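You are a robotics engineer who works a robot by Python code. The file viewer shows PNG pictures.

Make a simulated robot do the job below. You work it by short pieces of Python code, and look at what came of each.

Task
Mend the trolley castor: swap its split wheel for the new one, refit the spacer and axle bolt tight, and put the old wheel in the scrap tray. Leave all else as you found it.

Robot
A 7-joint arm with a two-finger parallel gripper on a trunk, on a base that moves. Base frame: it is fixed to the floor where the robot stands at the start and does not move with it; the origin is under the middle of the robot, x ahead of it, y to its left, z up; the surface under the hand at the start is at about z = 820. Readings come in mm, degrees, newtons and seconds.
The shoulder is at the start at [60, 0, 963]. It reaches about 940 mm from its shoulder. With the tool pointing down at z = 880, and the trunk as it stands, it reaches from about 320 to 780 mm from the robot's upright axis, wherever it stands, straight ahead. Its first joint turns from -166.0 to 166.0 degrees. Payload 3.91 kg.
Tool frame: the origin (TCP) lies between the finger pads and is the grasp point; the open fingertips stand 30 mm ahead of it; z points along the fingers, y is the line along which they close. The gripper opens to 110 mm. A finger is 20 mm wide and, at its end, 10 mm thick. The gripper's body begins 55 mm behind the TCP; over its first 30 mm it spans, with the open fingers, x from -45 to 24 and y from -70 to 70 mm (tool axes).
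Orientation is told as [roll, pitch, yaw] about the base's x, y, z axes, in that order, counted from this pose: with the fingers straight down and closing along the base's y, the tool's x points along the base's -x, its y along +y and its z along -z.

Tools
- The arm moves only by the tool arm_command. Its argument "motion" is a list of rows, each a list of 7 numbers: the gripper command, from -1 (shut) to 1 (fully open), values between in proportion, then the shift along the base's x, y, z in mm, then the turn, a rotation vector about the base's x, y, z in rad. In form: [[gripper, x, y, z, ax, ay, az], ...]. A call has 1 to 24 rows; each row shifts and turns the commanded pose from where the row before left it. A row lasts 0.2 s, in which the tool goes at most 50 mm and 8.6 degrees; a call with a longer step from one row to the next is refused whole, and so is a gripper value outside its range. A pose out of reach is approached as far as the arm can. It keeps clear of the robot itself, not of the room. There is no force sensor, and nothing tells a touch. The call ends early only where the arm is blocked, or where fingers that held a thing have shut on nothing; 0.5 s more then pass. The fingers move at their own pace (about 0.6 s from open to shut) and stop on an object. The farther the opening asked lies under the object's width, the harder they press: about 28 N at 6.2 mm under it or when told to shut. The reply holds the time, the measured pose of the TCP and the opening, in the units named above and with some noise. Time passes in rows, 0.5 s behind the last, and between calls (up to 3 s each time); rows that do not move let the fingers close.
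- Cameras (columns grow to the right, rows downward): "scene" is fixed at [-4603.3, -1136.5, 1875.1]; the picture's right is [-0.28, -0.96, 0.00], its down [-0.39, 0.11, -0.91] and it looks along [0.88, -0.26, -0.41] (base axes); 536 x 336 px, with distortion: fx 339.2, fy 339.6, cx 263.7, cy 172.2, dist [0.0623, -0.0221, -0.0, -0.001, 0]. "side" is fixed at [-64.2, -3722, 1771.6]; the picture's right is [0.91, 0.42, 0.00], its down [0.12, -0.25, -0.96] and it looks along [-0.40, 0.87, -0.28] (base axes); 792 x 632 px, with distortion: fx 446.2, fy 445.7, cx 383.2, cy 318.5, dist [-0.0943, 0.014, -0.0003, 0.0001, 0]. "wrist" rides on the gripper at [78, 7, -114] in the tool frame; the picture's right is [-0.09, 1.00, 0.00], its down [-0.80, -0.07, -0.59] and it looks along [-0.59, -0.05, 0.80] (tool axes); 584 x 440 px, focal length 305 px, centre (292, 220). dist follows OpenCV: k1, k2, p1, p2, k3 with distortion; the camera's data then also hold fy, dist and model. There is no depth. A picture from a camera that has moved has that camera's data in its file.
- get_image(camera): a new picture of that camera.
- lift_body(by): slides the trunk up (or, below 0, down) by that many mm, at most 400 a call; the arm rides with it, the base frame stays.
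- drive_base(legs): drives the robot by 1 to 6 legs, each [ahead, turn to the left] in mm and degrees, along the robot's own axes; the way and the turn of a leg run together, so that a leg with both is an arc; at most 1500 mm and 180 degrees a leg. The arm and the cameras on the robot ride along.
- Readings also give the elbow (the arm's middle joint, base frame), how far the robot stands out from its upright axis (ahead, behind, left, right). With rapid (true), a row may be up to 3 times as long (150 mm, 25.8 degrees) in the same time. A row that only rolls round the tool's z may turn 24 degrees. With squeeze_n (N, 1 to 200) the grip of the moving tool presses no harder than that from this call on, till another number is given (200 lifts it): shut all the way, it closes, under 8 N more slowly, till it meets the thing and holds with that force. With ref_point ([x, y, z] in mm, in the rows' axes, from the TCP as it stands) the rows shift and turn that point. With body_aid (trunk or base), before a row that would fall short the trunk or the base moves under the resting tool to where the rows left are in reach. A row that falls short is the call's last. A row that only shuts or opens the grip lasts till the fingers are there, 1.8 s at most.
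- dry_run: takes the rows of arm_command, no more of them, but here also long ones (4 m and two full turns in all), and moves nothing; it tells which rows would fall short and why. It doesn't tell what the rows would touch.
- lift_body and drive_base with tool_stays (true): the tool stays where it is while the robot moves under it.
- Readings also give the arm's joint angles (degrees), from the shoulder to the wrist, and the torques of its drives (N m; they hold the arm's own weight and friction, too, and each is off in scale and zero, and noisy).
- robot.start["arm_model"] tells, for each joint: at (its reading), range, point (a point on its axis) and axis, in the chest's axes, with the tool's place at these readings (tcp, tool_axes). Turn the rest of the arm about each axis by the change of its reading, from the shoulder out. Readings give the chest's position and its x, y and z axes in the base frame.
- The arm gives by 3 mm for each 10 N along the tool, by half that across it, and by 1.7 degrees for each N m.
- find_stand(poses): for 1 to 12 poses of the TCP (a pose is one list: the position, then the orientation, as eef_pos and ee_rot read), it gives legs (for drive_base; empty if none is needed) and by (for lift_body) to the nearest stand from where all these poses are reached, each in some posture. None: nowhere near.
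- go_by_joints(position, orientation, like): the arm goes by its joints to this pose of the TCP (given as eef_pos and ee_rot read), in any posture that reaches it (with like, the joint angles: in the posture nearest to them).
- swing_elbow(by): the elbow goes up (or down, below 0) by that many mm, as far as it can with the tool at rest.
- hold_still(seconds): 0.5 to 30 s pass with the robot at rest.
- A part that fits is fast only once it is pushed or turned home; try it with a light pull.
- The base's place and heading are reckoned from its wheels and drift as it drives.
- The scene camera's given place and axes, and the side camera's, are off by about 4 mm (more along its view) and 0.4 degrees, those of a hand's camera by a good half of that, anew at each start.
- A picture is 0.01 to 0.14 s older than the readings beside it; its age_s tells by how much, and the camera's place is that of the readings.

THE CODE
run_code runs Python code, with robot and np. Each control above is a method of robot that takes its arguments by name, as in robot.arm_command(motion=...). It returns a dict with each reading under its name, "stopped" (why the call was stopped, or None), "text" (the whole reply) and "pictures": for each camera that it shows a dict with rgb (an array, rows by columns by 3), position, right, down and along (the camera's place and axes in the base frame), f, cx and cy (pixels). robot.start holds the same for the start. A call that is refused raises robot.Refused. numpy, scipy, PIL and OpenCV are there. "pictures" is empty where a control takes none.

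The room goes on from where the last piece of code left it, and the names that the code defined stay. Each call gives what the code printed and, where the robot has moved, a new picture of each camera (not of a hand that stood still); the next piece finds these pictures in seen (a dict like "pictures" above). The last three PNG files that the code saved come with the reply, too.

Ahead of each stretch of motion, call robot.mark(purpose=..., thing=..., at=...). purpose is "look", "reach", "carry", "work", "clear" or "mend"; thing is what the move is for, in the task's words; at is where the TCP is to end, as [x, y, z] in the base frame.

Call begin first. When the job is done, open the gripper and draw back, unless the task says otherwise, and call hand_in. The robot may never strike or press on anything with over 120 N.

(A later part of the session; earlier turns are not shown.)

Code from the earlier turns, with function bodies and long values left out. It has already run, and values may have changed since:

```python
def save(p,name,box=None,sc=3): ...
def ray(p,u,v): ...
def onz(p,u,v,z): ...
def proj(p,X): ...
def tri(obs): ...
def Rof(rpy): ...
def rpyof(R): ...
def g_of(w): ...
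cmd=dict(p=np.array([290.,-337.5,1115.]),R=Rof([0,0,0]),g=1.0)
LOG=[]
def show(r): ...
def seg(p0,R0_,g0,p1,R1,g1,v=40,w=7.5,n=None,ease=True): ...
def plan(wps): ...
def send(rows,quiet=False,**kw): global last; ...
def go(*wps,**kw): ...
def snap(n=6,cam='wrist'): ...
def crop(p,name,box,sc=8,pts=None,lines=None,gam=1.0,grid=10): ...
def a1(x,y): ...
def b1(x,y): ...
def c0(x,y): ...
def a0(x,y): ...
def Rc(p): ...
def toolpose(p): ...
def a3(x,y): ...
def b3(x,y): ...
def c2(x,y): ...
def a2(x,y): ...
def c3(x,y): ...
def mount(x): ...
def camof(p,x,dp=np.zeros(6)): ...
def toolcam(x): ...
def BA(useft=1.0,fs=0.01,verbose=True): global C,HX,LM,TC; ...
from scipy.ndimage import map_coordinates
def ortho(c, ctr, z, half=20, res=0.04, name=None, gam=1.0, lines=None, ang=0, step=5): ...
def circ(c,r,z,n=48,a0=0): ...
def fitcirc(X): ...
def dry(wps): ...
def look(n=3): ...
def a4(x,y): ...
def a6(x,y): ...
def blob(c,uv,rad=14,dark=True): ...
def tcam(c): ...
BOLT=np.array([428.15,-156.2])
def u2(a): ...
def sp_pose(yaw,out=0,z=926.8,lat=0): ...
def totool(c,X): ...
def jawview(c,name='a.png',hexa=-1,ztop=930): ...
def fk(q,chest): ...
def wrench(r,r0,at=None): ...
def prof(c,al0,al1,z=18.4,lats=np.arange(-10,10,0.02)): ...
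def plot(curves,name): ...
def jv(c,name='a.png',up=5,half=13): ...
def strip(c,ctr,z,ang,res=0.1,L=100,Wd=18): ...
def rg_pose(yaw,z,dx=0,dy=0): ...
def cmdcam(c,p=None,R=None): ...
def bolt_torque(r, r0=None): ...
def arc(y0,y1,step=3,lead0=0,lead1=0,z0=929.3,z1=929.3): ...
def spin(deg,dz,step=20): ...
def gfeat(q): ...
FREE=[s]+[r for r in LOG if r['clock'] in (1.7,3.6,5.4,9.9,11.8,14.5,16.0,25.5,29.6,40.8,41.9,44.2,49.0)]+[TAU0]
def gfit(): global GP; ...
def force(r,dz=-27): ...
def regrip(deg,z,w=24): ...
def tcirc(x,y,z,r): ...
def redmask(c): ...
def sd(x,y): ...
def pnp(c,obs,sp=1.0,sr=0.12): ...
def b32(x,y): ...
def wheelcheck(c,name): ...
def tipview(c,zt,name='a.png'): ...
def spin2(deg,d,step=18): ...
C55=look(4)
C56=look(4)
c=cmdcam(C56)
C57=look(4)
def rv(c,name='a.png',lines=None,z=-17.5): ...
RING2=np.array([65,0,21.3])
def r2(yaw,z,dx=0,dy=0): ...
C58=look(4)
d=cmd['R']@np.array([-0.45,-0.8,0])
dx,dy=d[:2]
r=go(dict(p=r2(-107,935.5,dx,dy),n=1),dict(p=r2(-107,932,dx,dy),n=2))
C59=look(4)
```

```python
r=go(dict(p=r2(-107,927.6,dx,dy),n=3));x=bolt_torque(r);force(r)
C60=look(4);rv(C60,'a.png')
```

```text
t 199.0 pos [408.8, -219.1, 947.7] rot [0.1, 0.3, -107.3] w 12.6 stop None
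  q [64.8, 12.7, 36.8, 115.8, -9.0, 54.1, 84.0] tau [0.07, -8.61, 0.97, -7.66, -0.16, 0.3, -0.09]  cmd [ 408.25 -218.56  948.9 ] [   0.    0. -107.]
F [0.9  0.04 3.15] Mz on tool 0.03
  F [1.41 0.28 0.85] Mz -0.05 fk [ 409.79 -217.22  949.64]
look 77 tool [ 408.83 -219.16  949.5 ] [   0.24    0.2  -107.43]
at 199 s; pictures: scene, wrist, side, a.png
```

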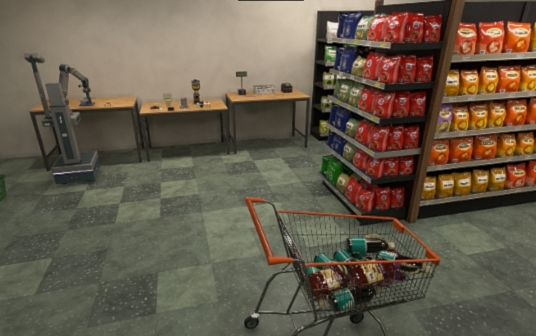

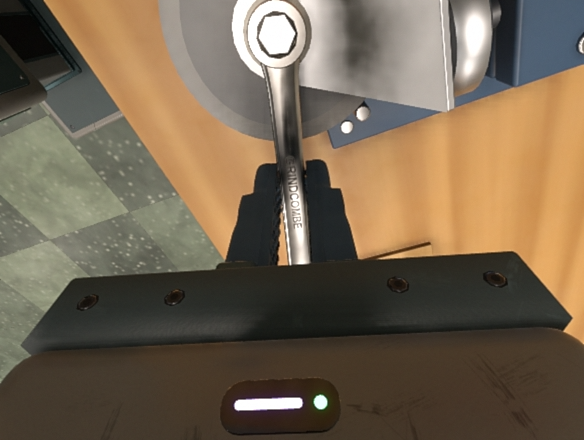

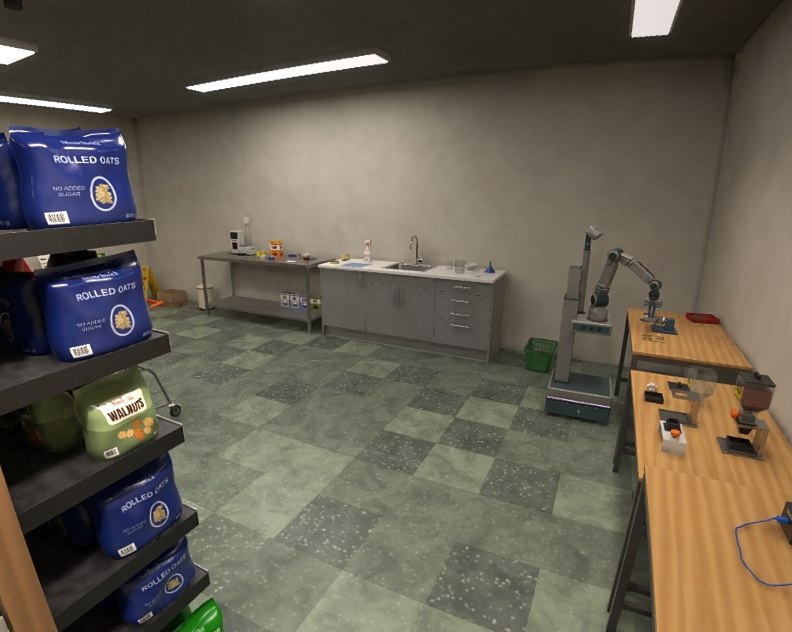

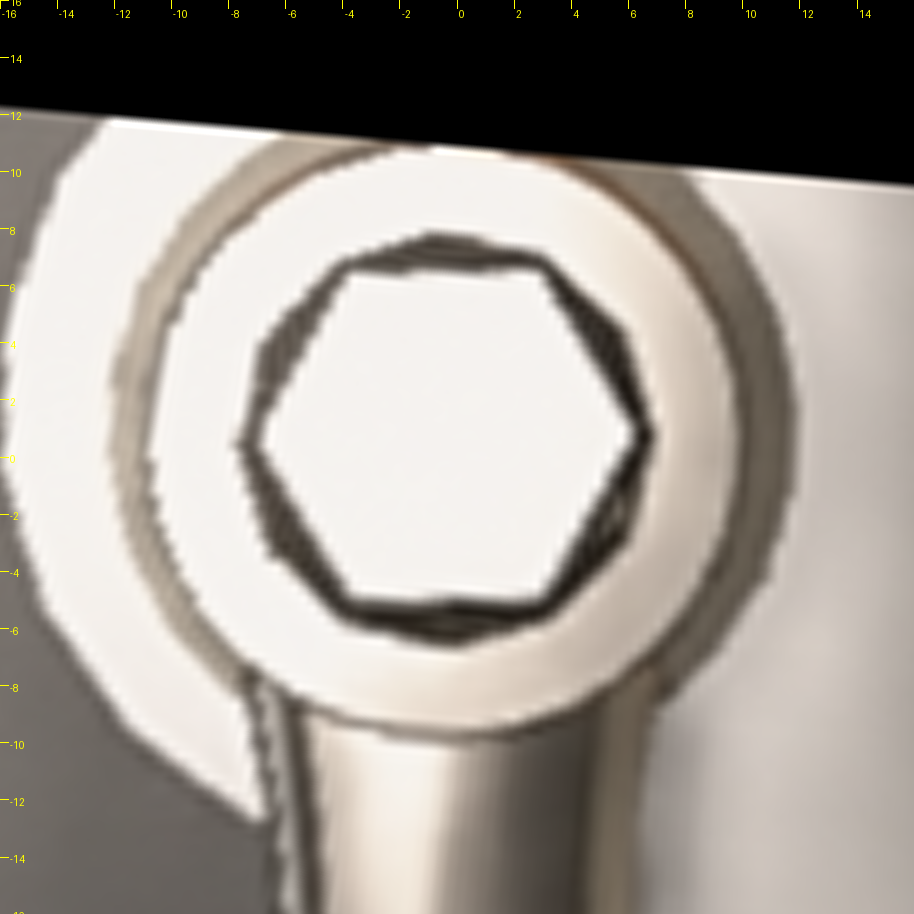

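```python
robot.mark(purpose='work',thing='axle bolt',at=[float(v) for v in r2(-117,927.6,dx,dy)])
def hexang(c,ctr=(64.7,0.4),z=-18.3):
    q=tcam(c);g=np.asarray(c['rgb']).mean(2);best=None
    def score(p):
        s_=0
        for k in range(6):
            n=u2(p[2]+30+60*k);t=u2(p[2]+120+60*k);tt=np.linspace(-2.3,2.3,11)[:,None]
            for rad,sg in [(5.45,1),(6.1,-1)]:
                uv=proj(q,np.array([p[0],p[1],z])+rad*n+tt*t)-.5;s_+=sg*map_coordinates(g,[uv[:,1],uv[:,0]],order=1).mean()
        return -s_
    from scipy.optimize import minimize
    o=min((minimize(score,[ctr[0],ctr[1]+o_,a],method='Nelder-Mead',options=dict(initial_simplex=np.array([ctr[0],ctr[1]+o_,a])+np.array([[0,0,0],[.3,0,0],[0,.3,0],[0,0,3]]))) for a in (25,35) for o_ in (-2,-1,0,1,2)),key=lambda o:o.fun)
    yaw=rpyof(c['R'])[2];print('hex',o.x,round(o.fun),'abs',round((o.x[2]+yaw+180)%60,1))
hexang(C60)
def tight(yaw,lead,n=2):
    r=go(dict(p=r2(yaw,927.4,dx+.4,dy)+lead*u2(yaw-90),R=[0,0,yaw],n=n));x=bolt_torque(r);c=look(3);hexang(c);return x,c
x,c=tight(-110,1.5);rv(c,'a.png')
if abs(x[3])<0.7: x,c=tight(-112.5,3);rv(c,'b.png')
```

```text
hex [64.66  0.45 30.95] -923 abs 43.5
t 199.7 pos [406.1, -216.7, 949.5] rot [0.1, 0.1, -110.0] w 12.6 stop None
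  q [64.5, 12.1, 36.2, 116.4, -8.7, 53.9, 86.4] tau [0.45, -8.42, 0.89, -6.58, -0.15, 0.91, -0.2]  cmd [ 404.01 -216.96  948.7 ] [   0.    0. -110.]
F [ 3.28 -1.13  2.52] Mz on tool 0.1
look 78 tool [ 406.71 -217.24  948.36] [   0.21    0.16 -110.18]
hex [64.61  0.33 33.36] -912 abs 43.2
t 200.5 pos [401.7, -215.4, 948.9] rot [0.7, 0.0, -113.1] w 12.6 stop None
  q [64.4, 11.2, 35.8, 117.4, -8.0, 53.2, 88.6] tau [-1.43, -8.26, 1.3, -5.48, 0.26, 1.33, -0.19]  cmd [ 400.01 -215.3   948.7 ] [   0.     0.  -112.5]
F [ 3.69 -4.5   4.29] Mz on tool 0.2
look 79 tool [ 402.21 -215.99  948.33] [   0.57    0.01 -113.02]
hex [64.64 -0.01 34.6 ] -909 abs 41.6
at 201 s; pictures: scene, wrist, side, a.png, b.png
```

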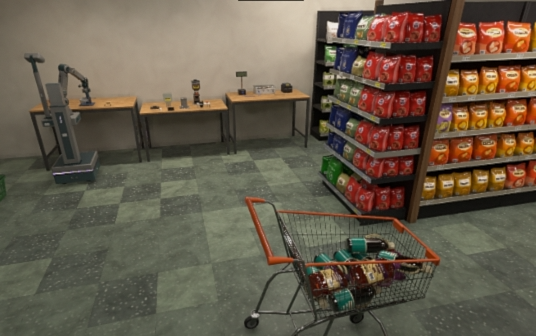

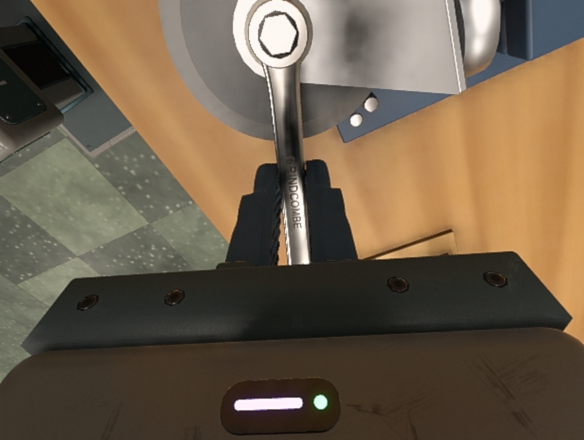

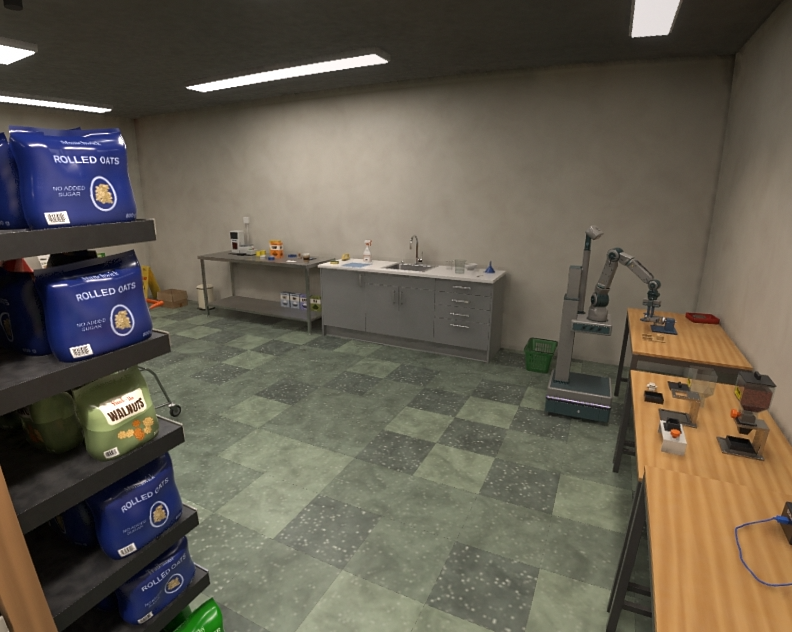

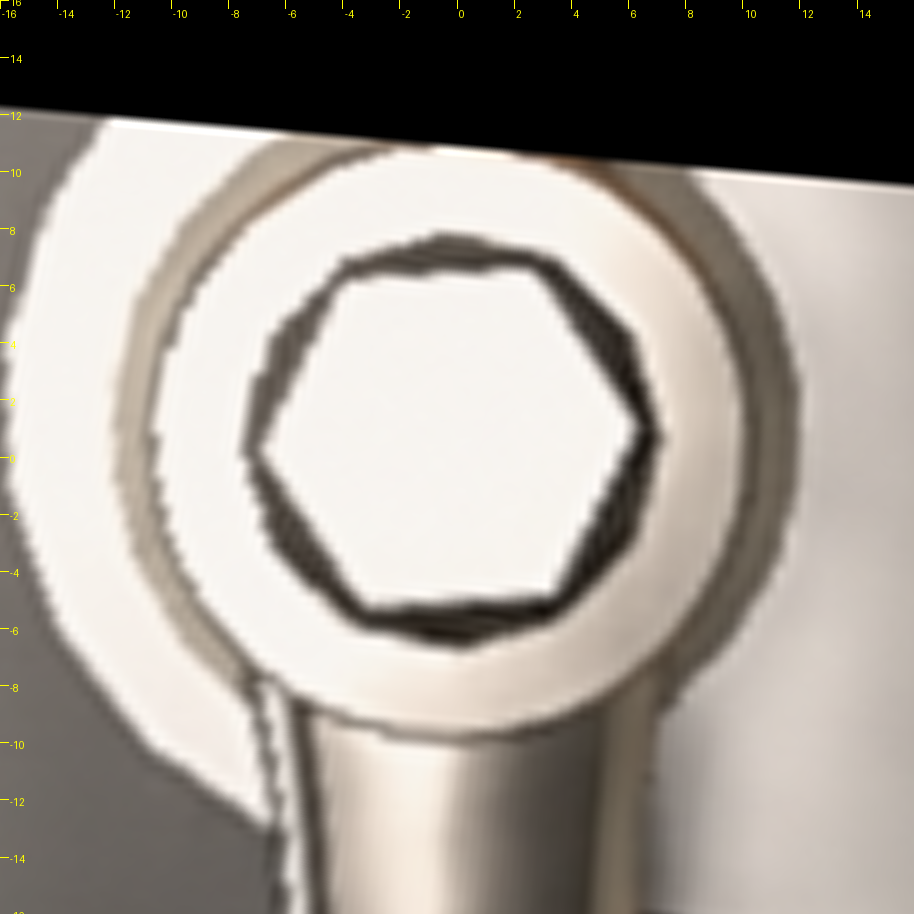

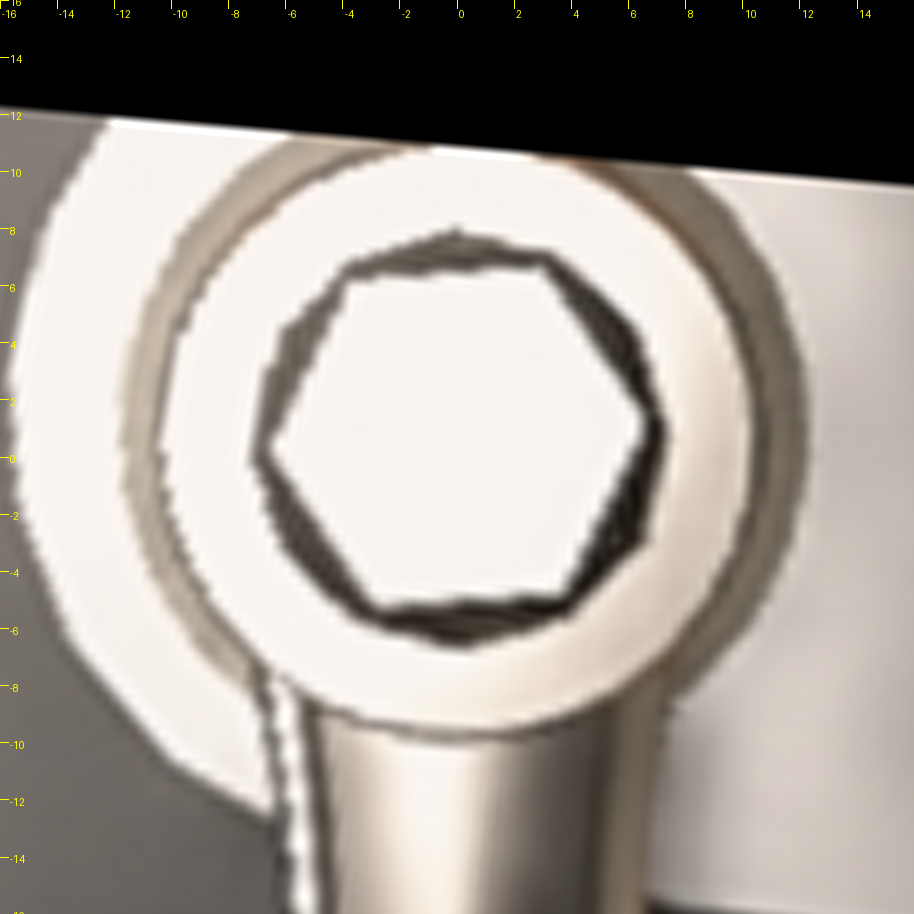

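```python
print(cmd)
c=look(1); rv(c,'a.png'); save(c,'b.png')
```

```text
{'p': array([ 400.01, -215.3 ,  948.7 ]), 'R': array([[ 0.38,  0.92, -0.  ],
       [ 0.92, -0.38, -0.  ],
       [ 0.  ,  0.  , -1.  ]]), 'g': -1.0}
look 80 tool [ 402.21 -215.99  948.33] [   0.57    0.01 -113.02]
at 201 s; pictures: a.png, b.png
```

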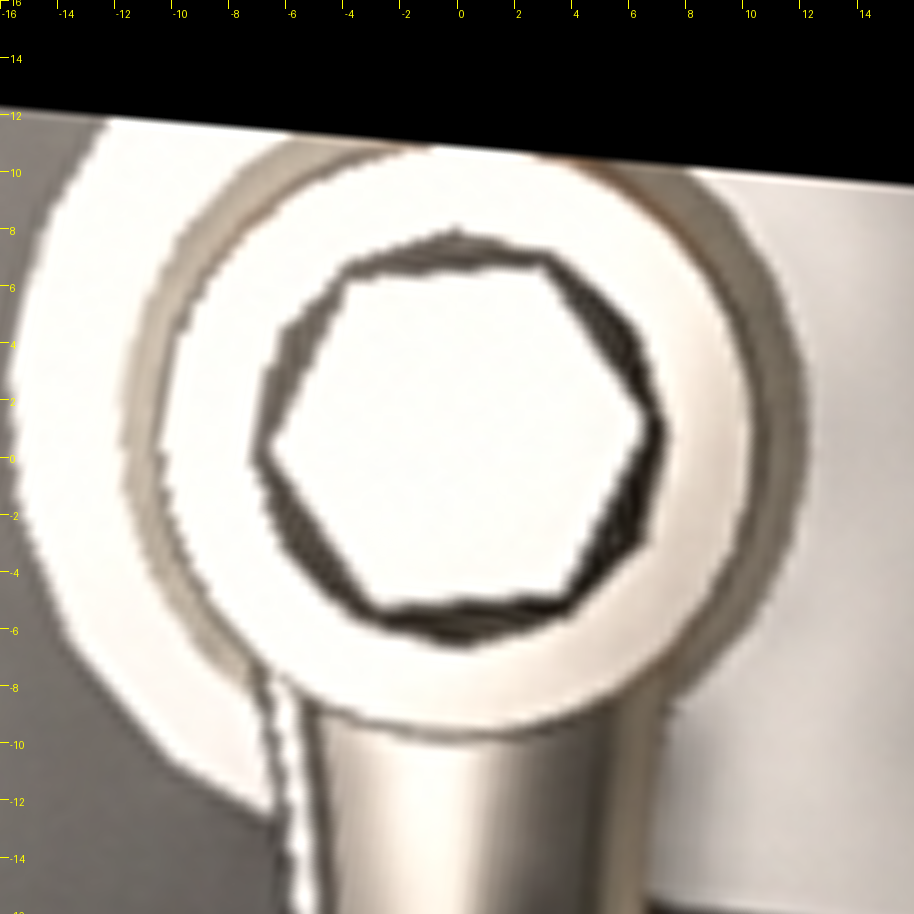

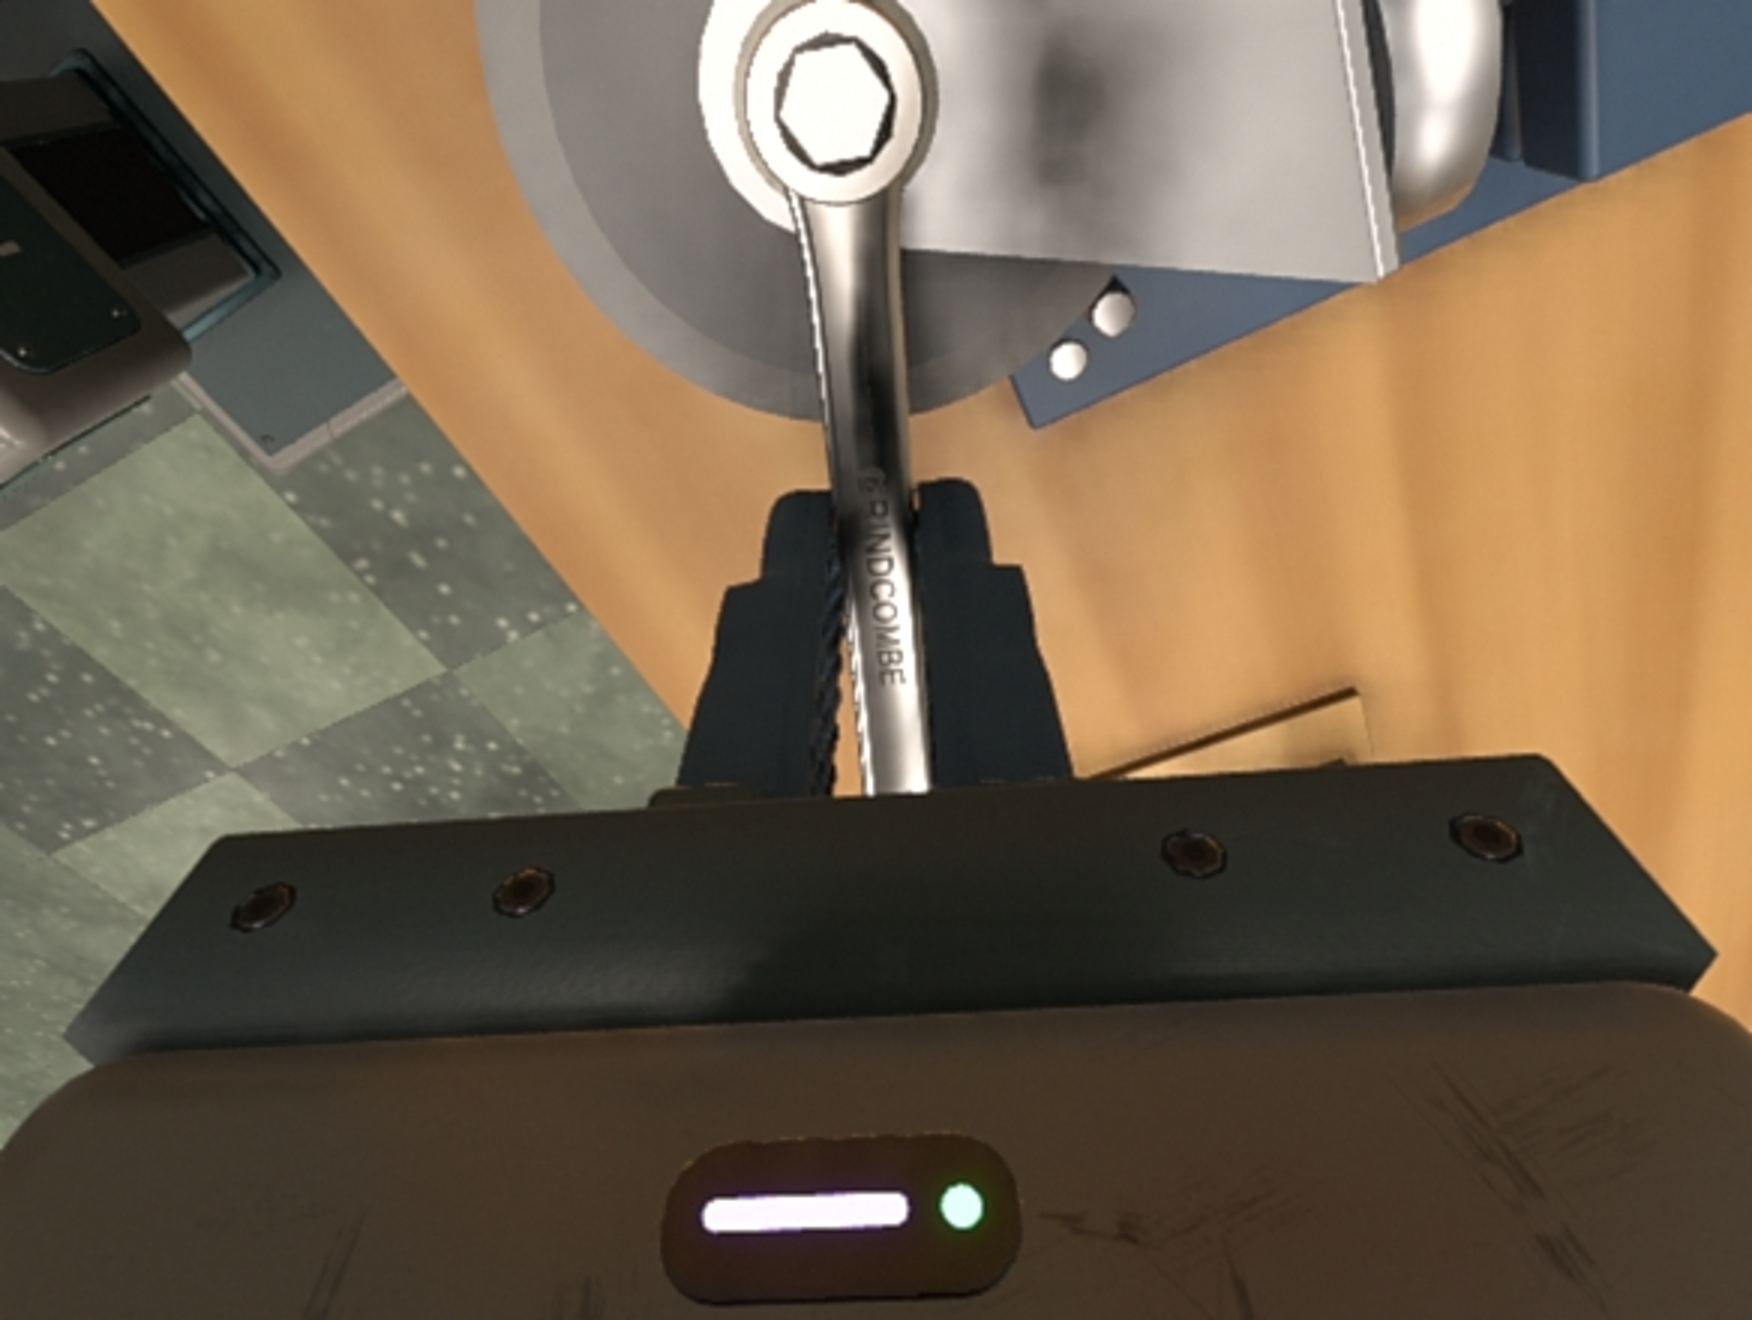

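```python
x,c=tight(-120,7,n=3); rv(c,'a.png')
```

```text
t 201.4 pos [394.8, -211.2, 948.5] rot [0.8, -0.2, -120.8] w 12.7 stop None
  q [63.8, 9.3, 34.5, 119.2, -6.8, 52.6, 95.2] tau [-0.85, -7.57, 1.02, -3.36, -0.03, 2.46, -0.45]  cmd [ 389.09 -209.19  948.7 ] [   0.    0. -120.]
F [ 8.24 -5.99  4.65] Mz on tool 0.28
look 81 tool [ 394.65 -211.94  948.73] [   0.66   -0.29 -120.68]
hex [64.7  -0.78 33.29] -896 abs 32.6
at 201 s; pictures: scene, wrist, side, a.png
```

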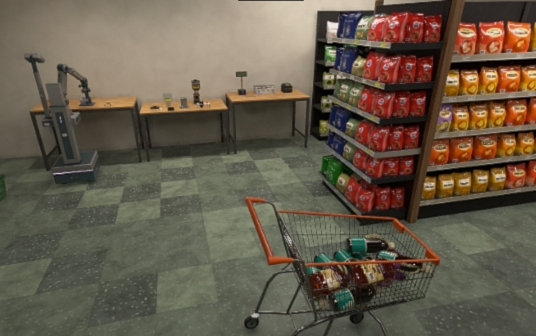

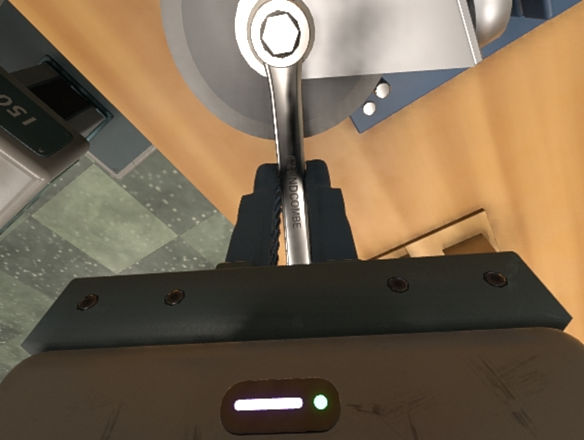

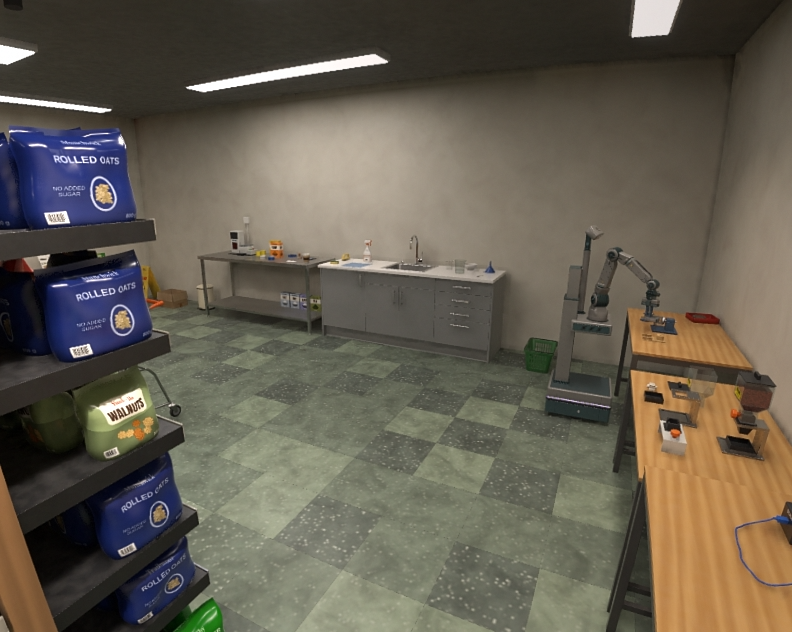

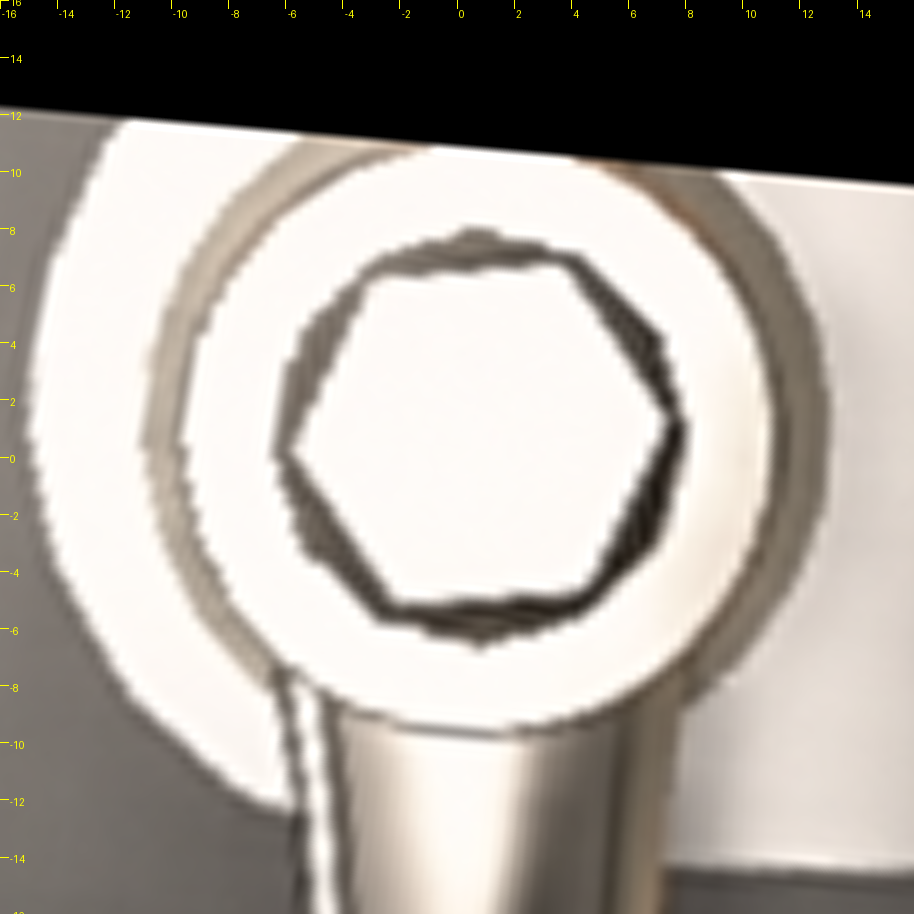

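```python
def tight2(yaws,leads):
    r=go(*[dict(p=r2(y,927.4,dx+.4,dy)+l*u2(y-90),R=[0,0,y],n=1) for y,l in zip(yaws,leads)]);x=bolt_torque(r);c=look(3);hexang(c);return x,c
x,c=tight2([-124,-128,-132,-135],[7,7,7,7]); rv(c,'a.png')
```

```text
t 202.5 pos [380.6, -200.1, 948.9] rot [0.8, 0.0, -135.5] w 12.6 stop None
  q [62.4, 6.5, 32.5, 122.1, -4.7, 51.8, 108.3] tau [-2.58, -7.35, 1.57, -1.74, 0.71, 2.75, -0.35]  cmd [ 376.74 -197.41  948.7 ] [   0.    0. -135.]
F [  6.89 -10.3    6.38] Mz on tool 0.52
look 82 tool [ 380.57 -200.86  949.82] [   0.69    0.   -135.62]
hex [64.71 -0.65 34.37] -880 abs 18.8
at 203 s; pictures: scene, wrist, side, a.png
```

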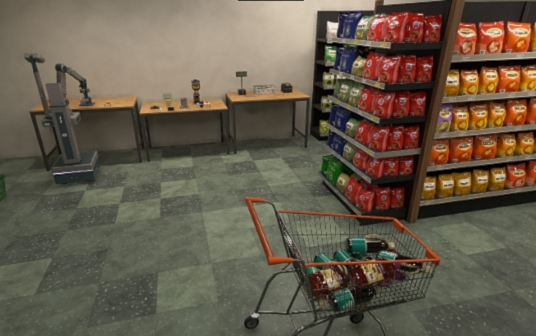

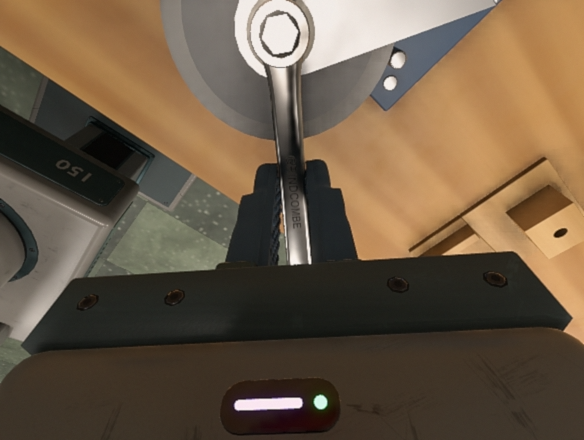

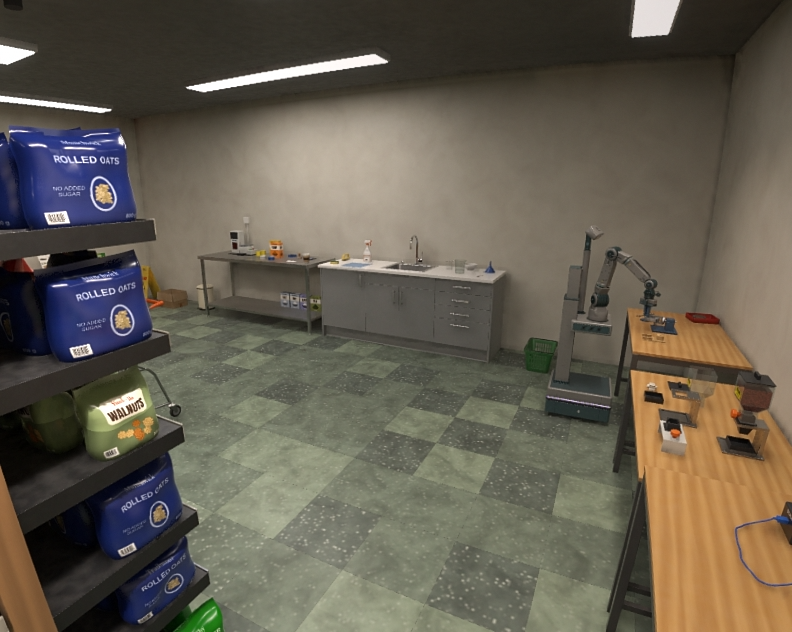

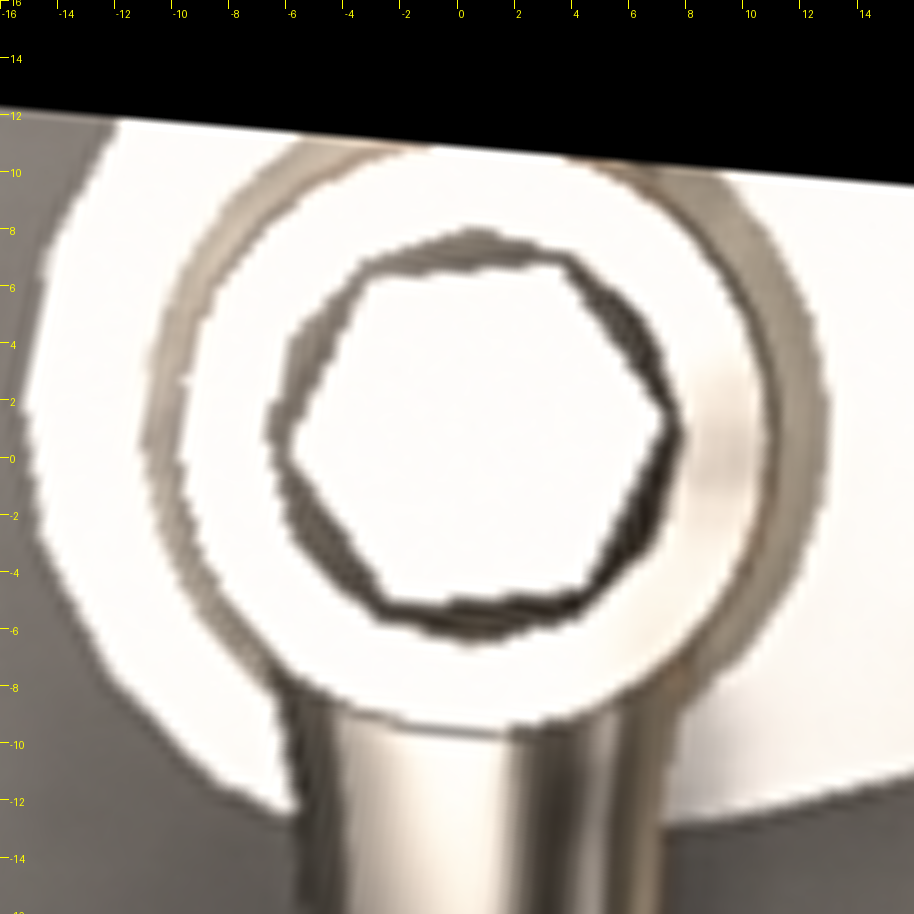

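```python
x,c=tight2([-139,-143,-147,-151,-155],[8,9,9,10,10]); rv(c,'a.png')
```

```text
t 203.9 pos [367.7, -181.2, 949.2] rot [1.0, 0.2, -155.8] w 12.6 stop None
  q [60.2, 3.0, 31.1, 125.6, -2.7, 51.0, 128.3] tau [-5.24, -6.42, 3.08, -0.28, 1.97, 3.42, -0.29]  cmd [ 364.52 -174.8   948.7 ] [   0.    0. -155.]
F [  5.54 -17.37   7.73] Mz on tool 0.96
look 83 tool [ 368.28 -180.62  949.34] [   0.85    0.05 -155.9 ]
hex [64.69 -0.45 35.69] -777 abs 59.8
at 204 s; pictures: scene, wrist, side, a.png
```

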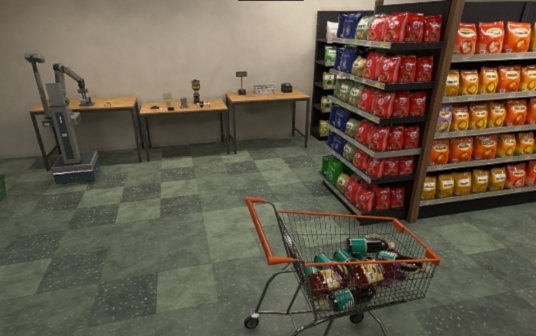

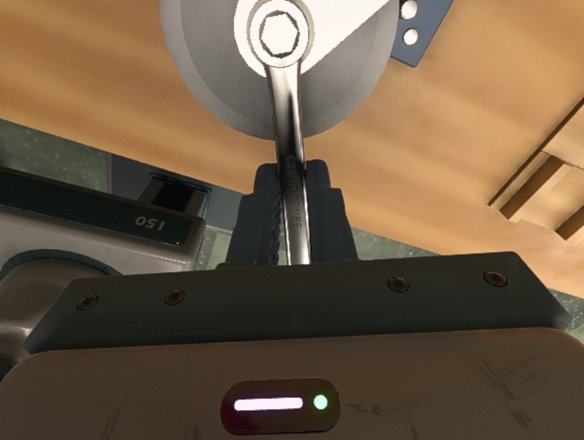

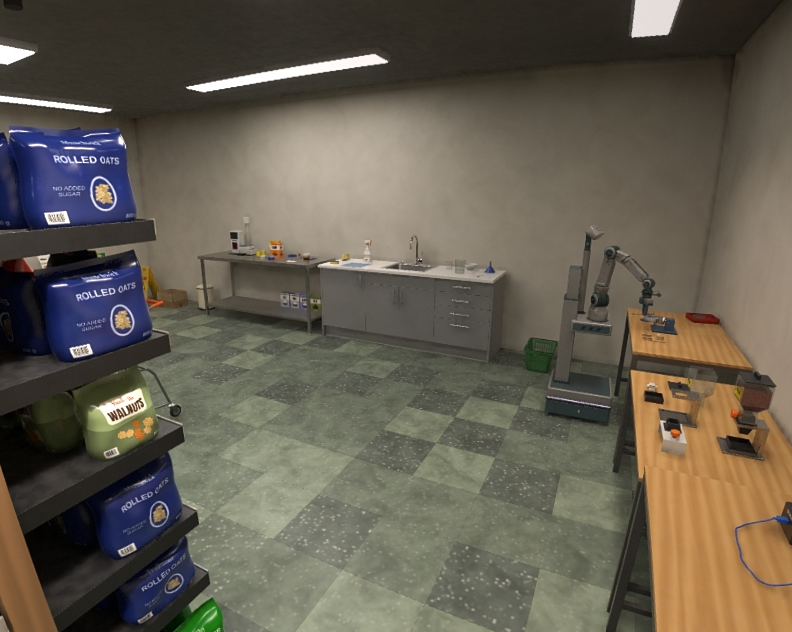

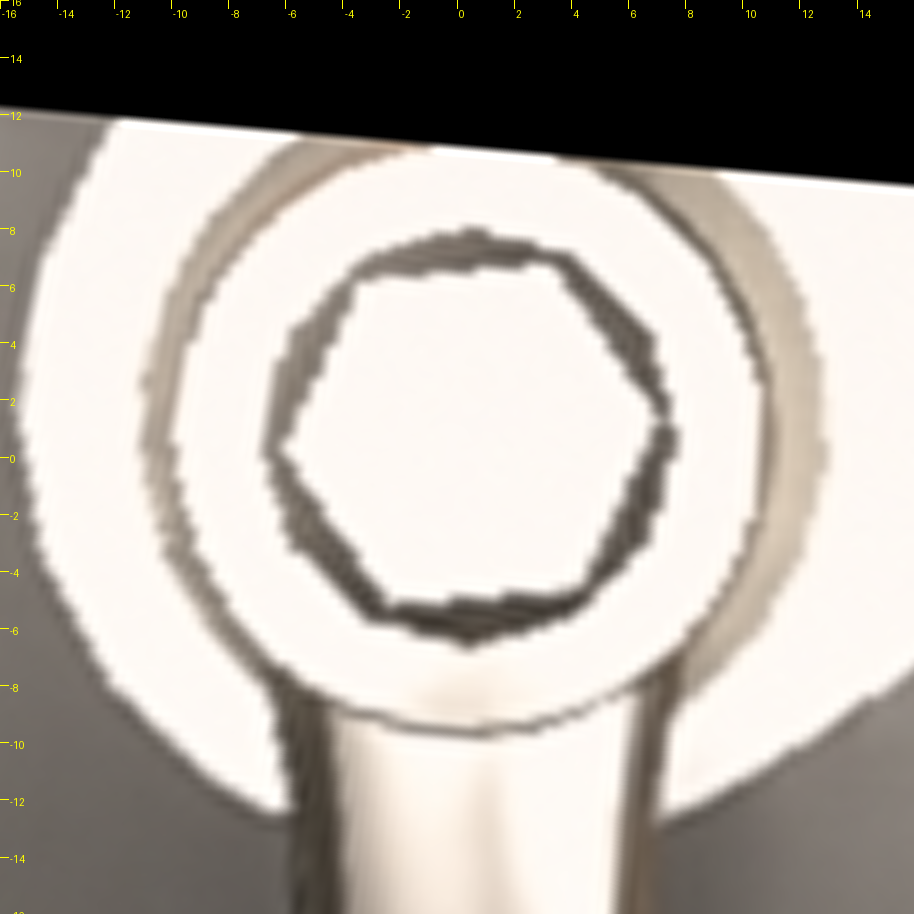

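```python
print(robot.start['arm_model'])
print(list(LOG[0].keys()))
for i,r_ in enumerate(LOG[:45]):
    print(i, r_.get('time'), r_['eef_pos'], r_['ee_rot'], r_['joint torques'])
```

```text
{'at': [-56.08, -36.79, -76.39, 96.66, -35.64, 92.7, -19.03], 'range': [[-164.0, 164.0], [-84.0, 118.0], [-147.0, 147.0], [2.0, 147.0], [-164.0, 164.0], [-115.0, 115.0], [-172.0, 172.0]], 'point': [[60.0, 0.1, -159.9], [60.0, 0.1, 0.1], [21.9, -56.6, 91.4], [-32.5, -203.3, 309.7], [64.7, -260.1, 345.7], [289.4, -337.7, 356.9], [289.4, -337.7, 286.9]], 'axis': [[0.0, -0.0001, -1.0], [-0.8298, 0.5581, 0.0], [-0.3342, -0.4968, 0.8009], [0.2391, 0.7773, 0.5819], [0.9443, -0.3257, 0.0471], [0.3261, 0.9453, -0.0001], [0.0, -0.0001, -1.0]], 'slides': [False, False, False, False, False, False, False], 'tcp': [289.4, -337.7, 151.9], 'tool_axes': [[-1.0, 0.0, 0.0], [0.0, 1.0, -0.0001], [0.0, -0.0001, -1.0]]}
['stopped', 'text', 'clock', 'eef_pos', 'ee_rot', 'grip_width', 'joint angles', 'joint torques', 'elbow', "joints allow a turn about the tool's z of", 'trunk travel left (down, up)', 'robot x, y, heading', 'stands out', 'chest position', 'chest axes', 'pictures']
0 None [385.0, -172.0, 1039.1] [0.0, 0.0, -0.1] [-0.13, 3.66, 3.41, -8.43, 0.01, 0.0, -0.07]
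1 None [381.3, -302.0, 1005.0] [0.1, 0.1, -48.0] [0.2, 7.03, 3.14, -8.39, -0.07, 0.01, -0.08]
2 None [378.7, -412.9, 925.4] [-0.1, 0.3, -91.4] [-0.65, 11.34, 3.57, -7.74, -0.05, 0.0, -0.01]
3 None [378.3, -441.2, 891.7] [0.2, -0.1, 87.3] [0.09, 12.58, 6.35, -4.41, -0.1, -0.01, -0.07]
4 None [379.5, -445.4, 863.6] [-0.1, -0.1, 87.3] [-0.43, 13.03, 6.43, -4.53, -0.02, 0.05, -0.03]
5 None [467.7, -159.6, 984.3] [0.2, 0.1, 49.5] [-0.64, 8.14, 4.93, -7.94, 0.09, -0.02, -0.06]
6 None [478.4, -96.9, 948.0] [0.0, 0.0, 44.0] [-0.38, 7.95, 4.42, -7.83, 0.01, 0.1, -0.07]
7 None [478.8, -96.9, 949.5] [0.0, -0.2, 44.0] [2.85, 8.16, 2.87, -6.28, -0.7, 1.24, -0.13]
8 None [479.0, -97.0, 949.4] [0.2, -0.1, 43.9] [1.29, 7.99, 3.16, -7.74, -0.56, 0.91, -0.1]
9 None [479.2, -97.4, 949.9] [0.2, -0.5, 43.9] [5.61, 7.94, 1.59, -6.69, -1.39, 2.18, -0.24]
10 None [482.3, -100.8, 949.8] [0.4, -0.2, 42.4] [1.68, 8.34, 2.9, -8.58, -1.08, 0.72, -0.3]
11 None [482.3, -101.1, 950.2] [0.3, -0.5, 42.6] [4.77, 8.49, 1.93, -6.65, -1.29, 1.89, -0.3]
12 None [482.9, -101.8, 949.2] [-0.2, -0.3, 40.8] [3.38, 8.38, 2.74, -4.92, 0.0, 1.95, 0.15]
13 None [479.6, -100.4, 949.2] [0.1, -1.0, 43.3] [10.63, 8.17, -0.77, -5.79, -2.3, 4.3, -0.23]
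14 None [474.2, -109.6, 958.5] [0.2, 0.1, 43.1] [-0.2, 8.03, 4.46, -7.88, 0.06, 0.13, -0.07]
15 None [473.7, -108.7, 953.7] [0.1, 0.2, 43.1] [-0.61, 7.98, 3.9, -7.49, -0.02, 0.1, 0.02]
16 None [474.6, -108.9, 953.3] [0.1, 0.3, 43.1] [-0.41, 7.62, 4.17, -7.17, -0.03, -0.08, -0.06]
17 None [353.1, -197.5, 960.9] [-0.1, 0.2, 29.0] [-0.79, 5.64, 3.61, -8.04, 0.08, 0.18, -0.01]
18 None [351.9, -198.0, 954.6] [0.0, 0.0, 28.9] [-0.95, 5.68, 3.64, -7.24, 0.01, 0.36, -0.07]
19 None [351.9, -196.9, 955.3] [-0.1, 0.2, 28.6] [-0.04, 5.22, 3.41, -6.61, 0.05, 0.91, -0.28]
20 None [351.5, -196.6, 951.5] [0.0, 0.1, 29.0] [-0.96, 5.28, 3.6, -7.53, -0.07, 0.2, -0.07]
21 None [362.8, -213.6, 950.0] [0.1, -0.1, 41.1] [0.57, 6.34, 3.8, -8.57, -0.39, -0.05, 0.05]
22 None [384.9, -230.5, 950.6] [0.0, -0.1, 59.2] [-0.25, 8.03, 5.1, -7.48, -0.19, -0.31, 0.22]
23 None [449.1, -241.3, 952.2] [0.3, -0.2, 103.9] [0.19, 10.18, 5.93, -5.09, -0.02, -0.03, 0.04]
24 None [447.5, -239.9, 965.1] [0.1, -0.1, 104.2] [-0.32, 10.23, 5.82, -6.19, 0.01, 0.13, -0.05]
25 None [362.3, -232.6, 991.6] [0.2, 0.2, 95.2] [-0.4, 7.66, 5.28, -7.04, 0.09, 0.15, -0.06]
26 None [378.8, -444.8, 864.4] [0.2, -0.3, 87.6] [0.02, 13.34, 6.56, -4.12, -0.01, 0.02, -0.01]
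27 None [378.3, -446.0, 896.0] [0.2, -0.3, 87.6] [-0.46, 12.84, 6.28, -4.31, -0.01, 0.09, -0.05]
28 None [428.7, -156.5, 971.3] [0.2, -0.2, -169.2] [-0.53, 5.34, 1.18, -8.73, -0.08, 0.05, -0.03]
29 None [427.2, -154.4, 955.4] [0.1, -0.2, -169.2] [0.02, 5.94, 1.44, -8.34, -0.05, -0.01, -0.08]
30 None [427.2, -154.6, 955.4] [0.1, -0.2, -169.2] [-0.2, 5.75, 1.58, -8.53, 0.12, 0.1, -0.09]
31 None [427.8, -155.4, 954.8] [0.0, -0.3, 11.4] [1.41, 7.56, 4.4, -7.41, -0.3, 0.85, -0.06]
32 None [429.3, -155.3, 956.2] [-0.1, 0.0, -169.1] [-0.16, 11.1, 6.8, -6.57, -0.22, 0.2, -0.1]
33 None [428.8, -155.6, 954.7] [0.0, -0.2, -169.1] [-0.25, 6.56, 1.71, -8.84, 0.04, -0.02, -0.04]
34 None [428.4, -156.4, 955.1] [-0.1, -0.1, -169.0] [-0.32, 6.21, 1.17, -8.73, -0.23, -0.01, -0.01]
35 None [427.9, -156.5, 956.3] [-0.2, 0.1, 11.2] [-0.19, 7.71, 5.19, -8.31, 0.17, 0.58, -0.09]
36 None [427.3, -156.4, 957.0] [-0.2, -0.1, -168.6] [0.72, 11.04, 7.71, -7.4, -0.63, 0.54, -0.06]
37 None [427.8, -156.7, 956.8] [-0.1, -0.1, -169.2] [-0.71, 5.73, 1.54, -8.32, -0.06, 0.01, -0.08]
38 None [427.8, -156.2, 956.7] [-0.2, -0.1, -169.1] [0.11, 6.25, 1.04, -9.09, -0.25, -0.06, -0.03]
39 None [428.0, -155.2, 956.9] [0.1, -0.1, 11.3] [-0.07, 7.99, 5.47, -9.23, 0.05, 0.73, -0.07]
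40 None [428.1, -155.5, 958.1] [-0.2, 0.0, -168.6] [-0.01, 11.44, 7.58, -7.09, -0.33, 0.13, -0.03]
41 None [427.8, -155.9, 957.8] [-0.1, -0.1, -169.1] [-0.28, 5.87, 1.57, -8.73, 0.01, -0.02, -0.07]
42 None [427.8, -155.5, 957.8] [-0.1, -0.1, -169.0] [-0.33, 6.04, 1.33, -8.9, -0.13, -0.04, -0.07]
43 None [428.7, -155.9, 959.3] [-0.1, -0.2, 11.2] [1.82, 8.07, 5.22, -9.37, -0.42, 0.83, -0.09]
44 None [428.2, -155.8, 960.1] [-0.2, -0.1, -169.1] [0.95, 11.23, 7.82, -6.64, -0.57, 0.1, -0.08]
at 204 s; pictures: none, as the robot has not moved
```

```python
x,c=tight2([-159,-163,-167,-171,-175,-179],[11,12,13,13.5,14,15]); rv(c,'a.png')
```

```text
t 205.4 pos [361.9, -154.6, 948.4] rot [1.3, 0.3, -179.9] w 12.7 stop None
  q [57.2, 0.2, 31.4, 128.5, -1.6, 50.4, 155.1] tau [-11.32, -5.8, 6.89, -1.52, 4.52, 2.91, -0.31]  cmd [ 362.4  -142.53  948.7 ] [   0.    0. -179.]
F [ -2.39 -28.67   8.48] Mz on tool 1.62
look 84 tool [ 363.29 -154.57  948.28] [  1.3    0.29 179.99]
hex [64.75 -0.64 34.31] -790 abs 34.3
at 205 s; pictures: scene, wrist, side, a.png
```

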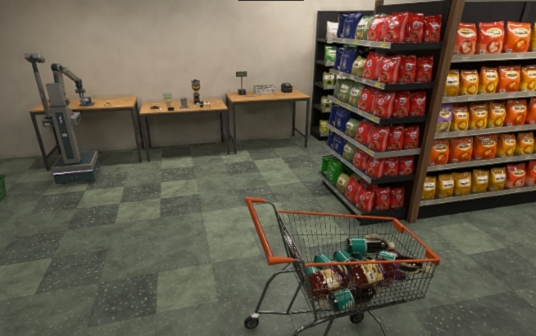

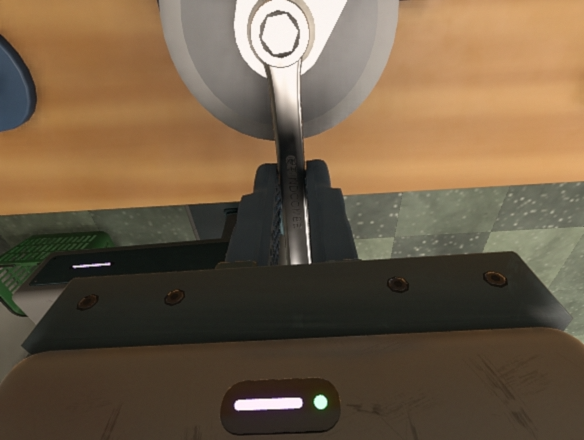

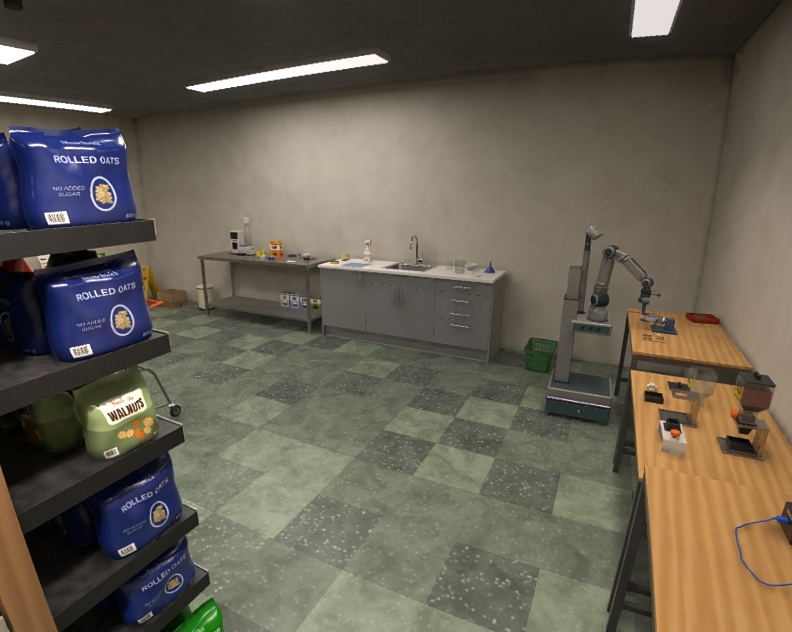

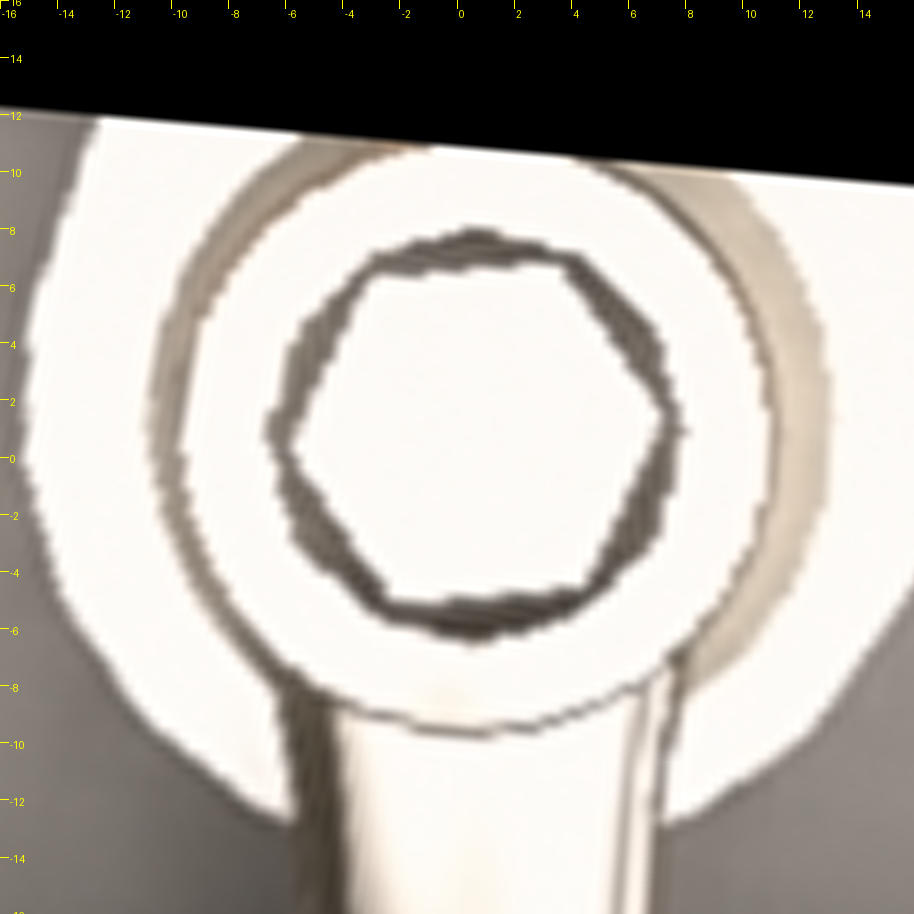

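```python
for n in ['C4','C5','C6','C7','C8','C8b','C9','C10','C11','C12','C13','C14','C15','C16','C17','C18','C19','C20','C21','C22','C23','C24','C25','C26','C27','C28','C29','C30']:
    c_=globals()[n]; print(n, c_['t'], rpyof(c_['R']))
```

```text
C4 [ 380.29 -441.86  890.91] [ 0.38 -0.14 87.23]
C5 [ 378.26 -444.47  864.19] [-0.02 -0.14 87.12]
C6 [ 466.43 -159.83  985.05] [ 0.11 -0.04 49.59]
C7 [480.94 -96.54 949.43] [ 0.19  0.11 43.96]
C8 [479.29 -97.43 948.16] [ 0.14 -0.2  43.91]
C8b [479.29 -97.43 948.16] [ 0.14 -0.2  43.91]
C9 [ 479.32 -101.04  949.27] [ 0.13 -1.01 43.27]
C10 [ 475.21 -109.42  957.43] [ 0.03 -0.02 43.18]
C11 [ 474.39 -108.96  953.59] [-0.05  0.24 43.11]
C12 [ 475.01 -110.3   952.98] [ 0.03  0.31 43.06]
C13 [ 352.8  -197.47  960.65] [ 0.02  0.11 28.91]
C14 [ 352.06 -197.82  954.52] [-0.02 -0.09 28.77]
C15 [ 352.2  -196.9   950.62] [ 0.03 -0.02 28.93]
C16 [ 363.64 -212.3   951.03] [ 0.22 -0.12 41.07]
C17 [ 448.89 -240.42  951.01] [  0.08  -0.24 103.88]
C18 [ 448.13 -238.5   965.59] [  0.07  -0.07 104.21]
C19 [ 362.83 -232.26  990.79] [ 0.2   0.21 95.08]
C20 [ 379.34 -444.39  863.86] [ 0.07 -0.27 87.66]
C21 [ 378.68 -445.25  895.64] [ 0.03 -0.25 87.55]
C22 [ 428.09 -154.78  973.02] [  -0.03   -0.31 -169.17]
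C23 [ 427.67 -154.75  954.58] [   0.11   -0.29 -169.24]
C24 [ 429.08 -155.71  955.78] [-0.07 -0.27 11.34]
C25 [ 427.51 -156.15  957.  ] [  -0.19   -0.06 -169.25]
C26 [ 428.52 -155.61  956.  ] [  -0.04   -0.14 -169.09]
C27 [ 429.11 -156.22  964.71] [  -0.09    0.15 -168.85]
C28 [ 426.57 -155.41 1046.42] [  -0.07    0.14 -169.03]
C29 [ 460.16 -436.95  947.02] [ 0.23 -0.11 10.57]
C30 [ 460.07 -437.74  912.26] [ 0.18 -0.06 10.66]
at 205 s; pictures: none, as the robot has not moved
```

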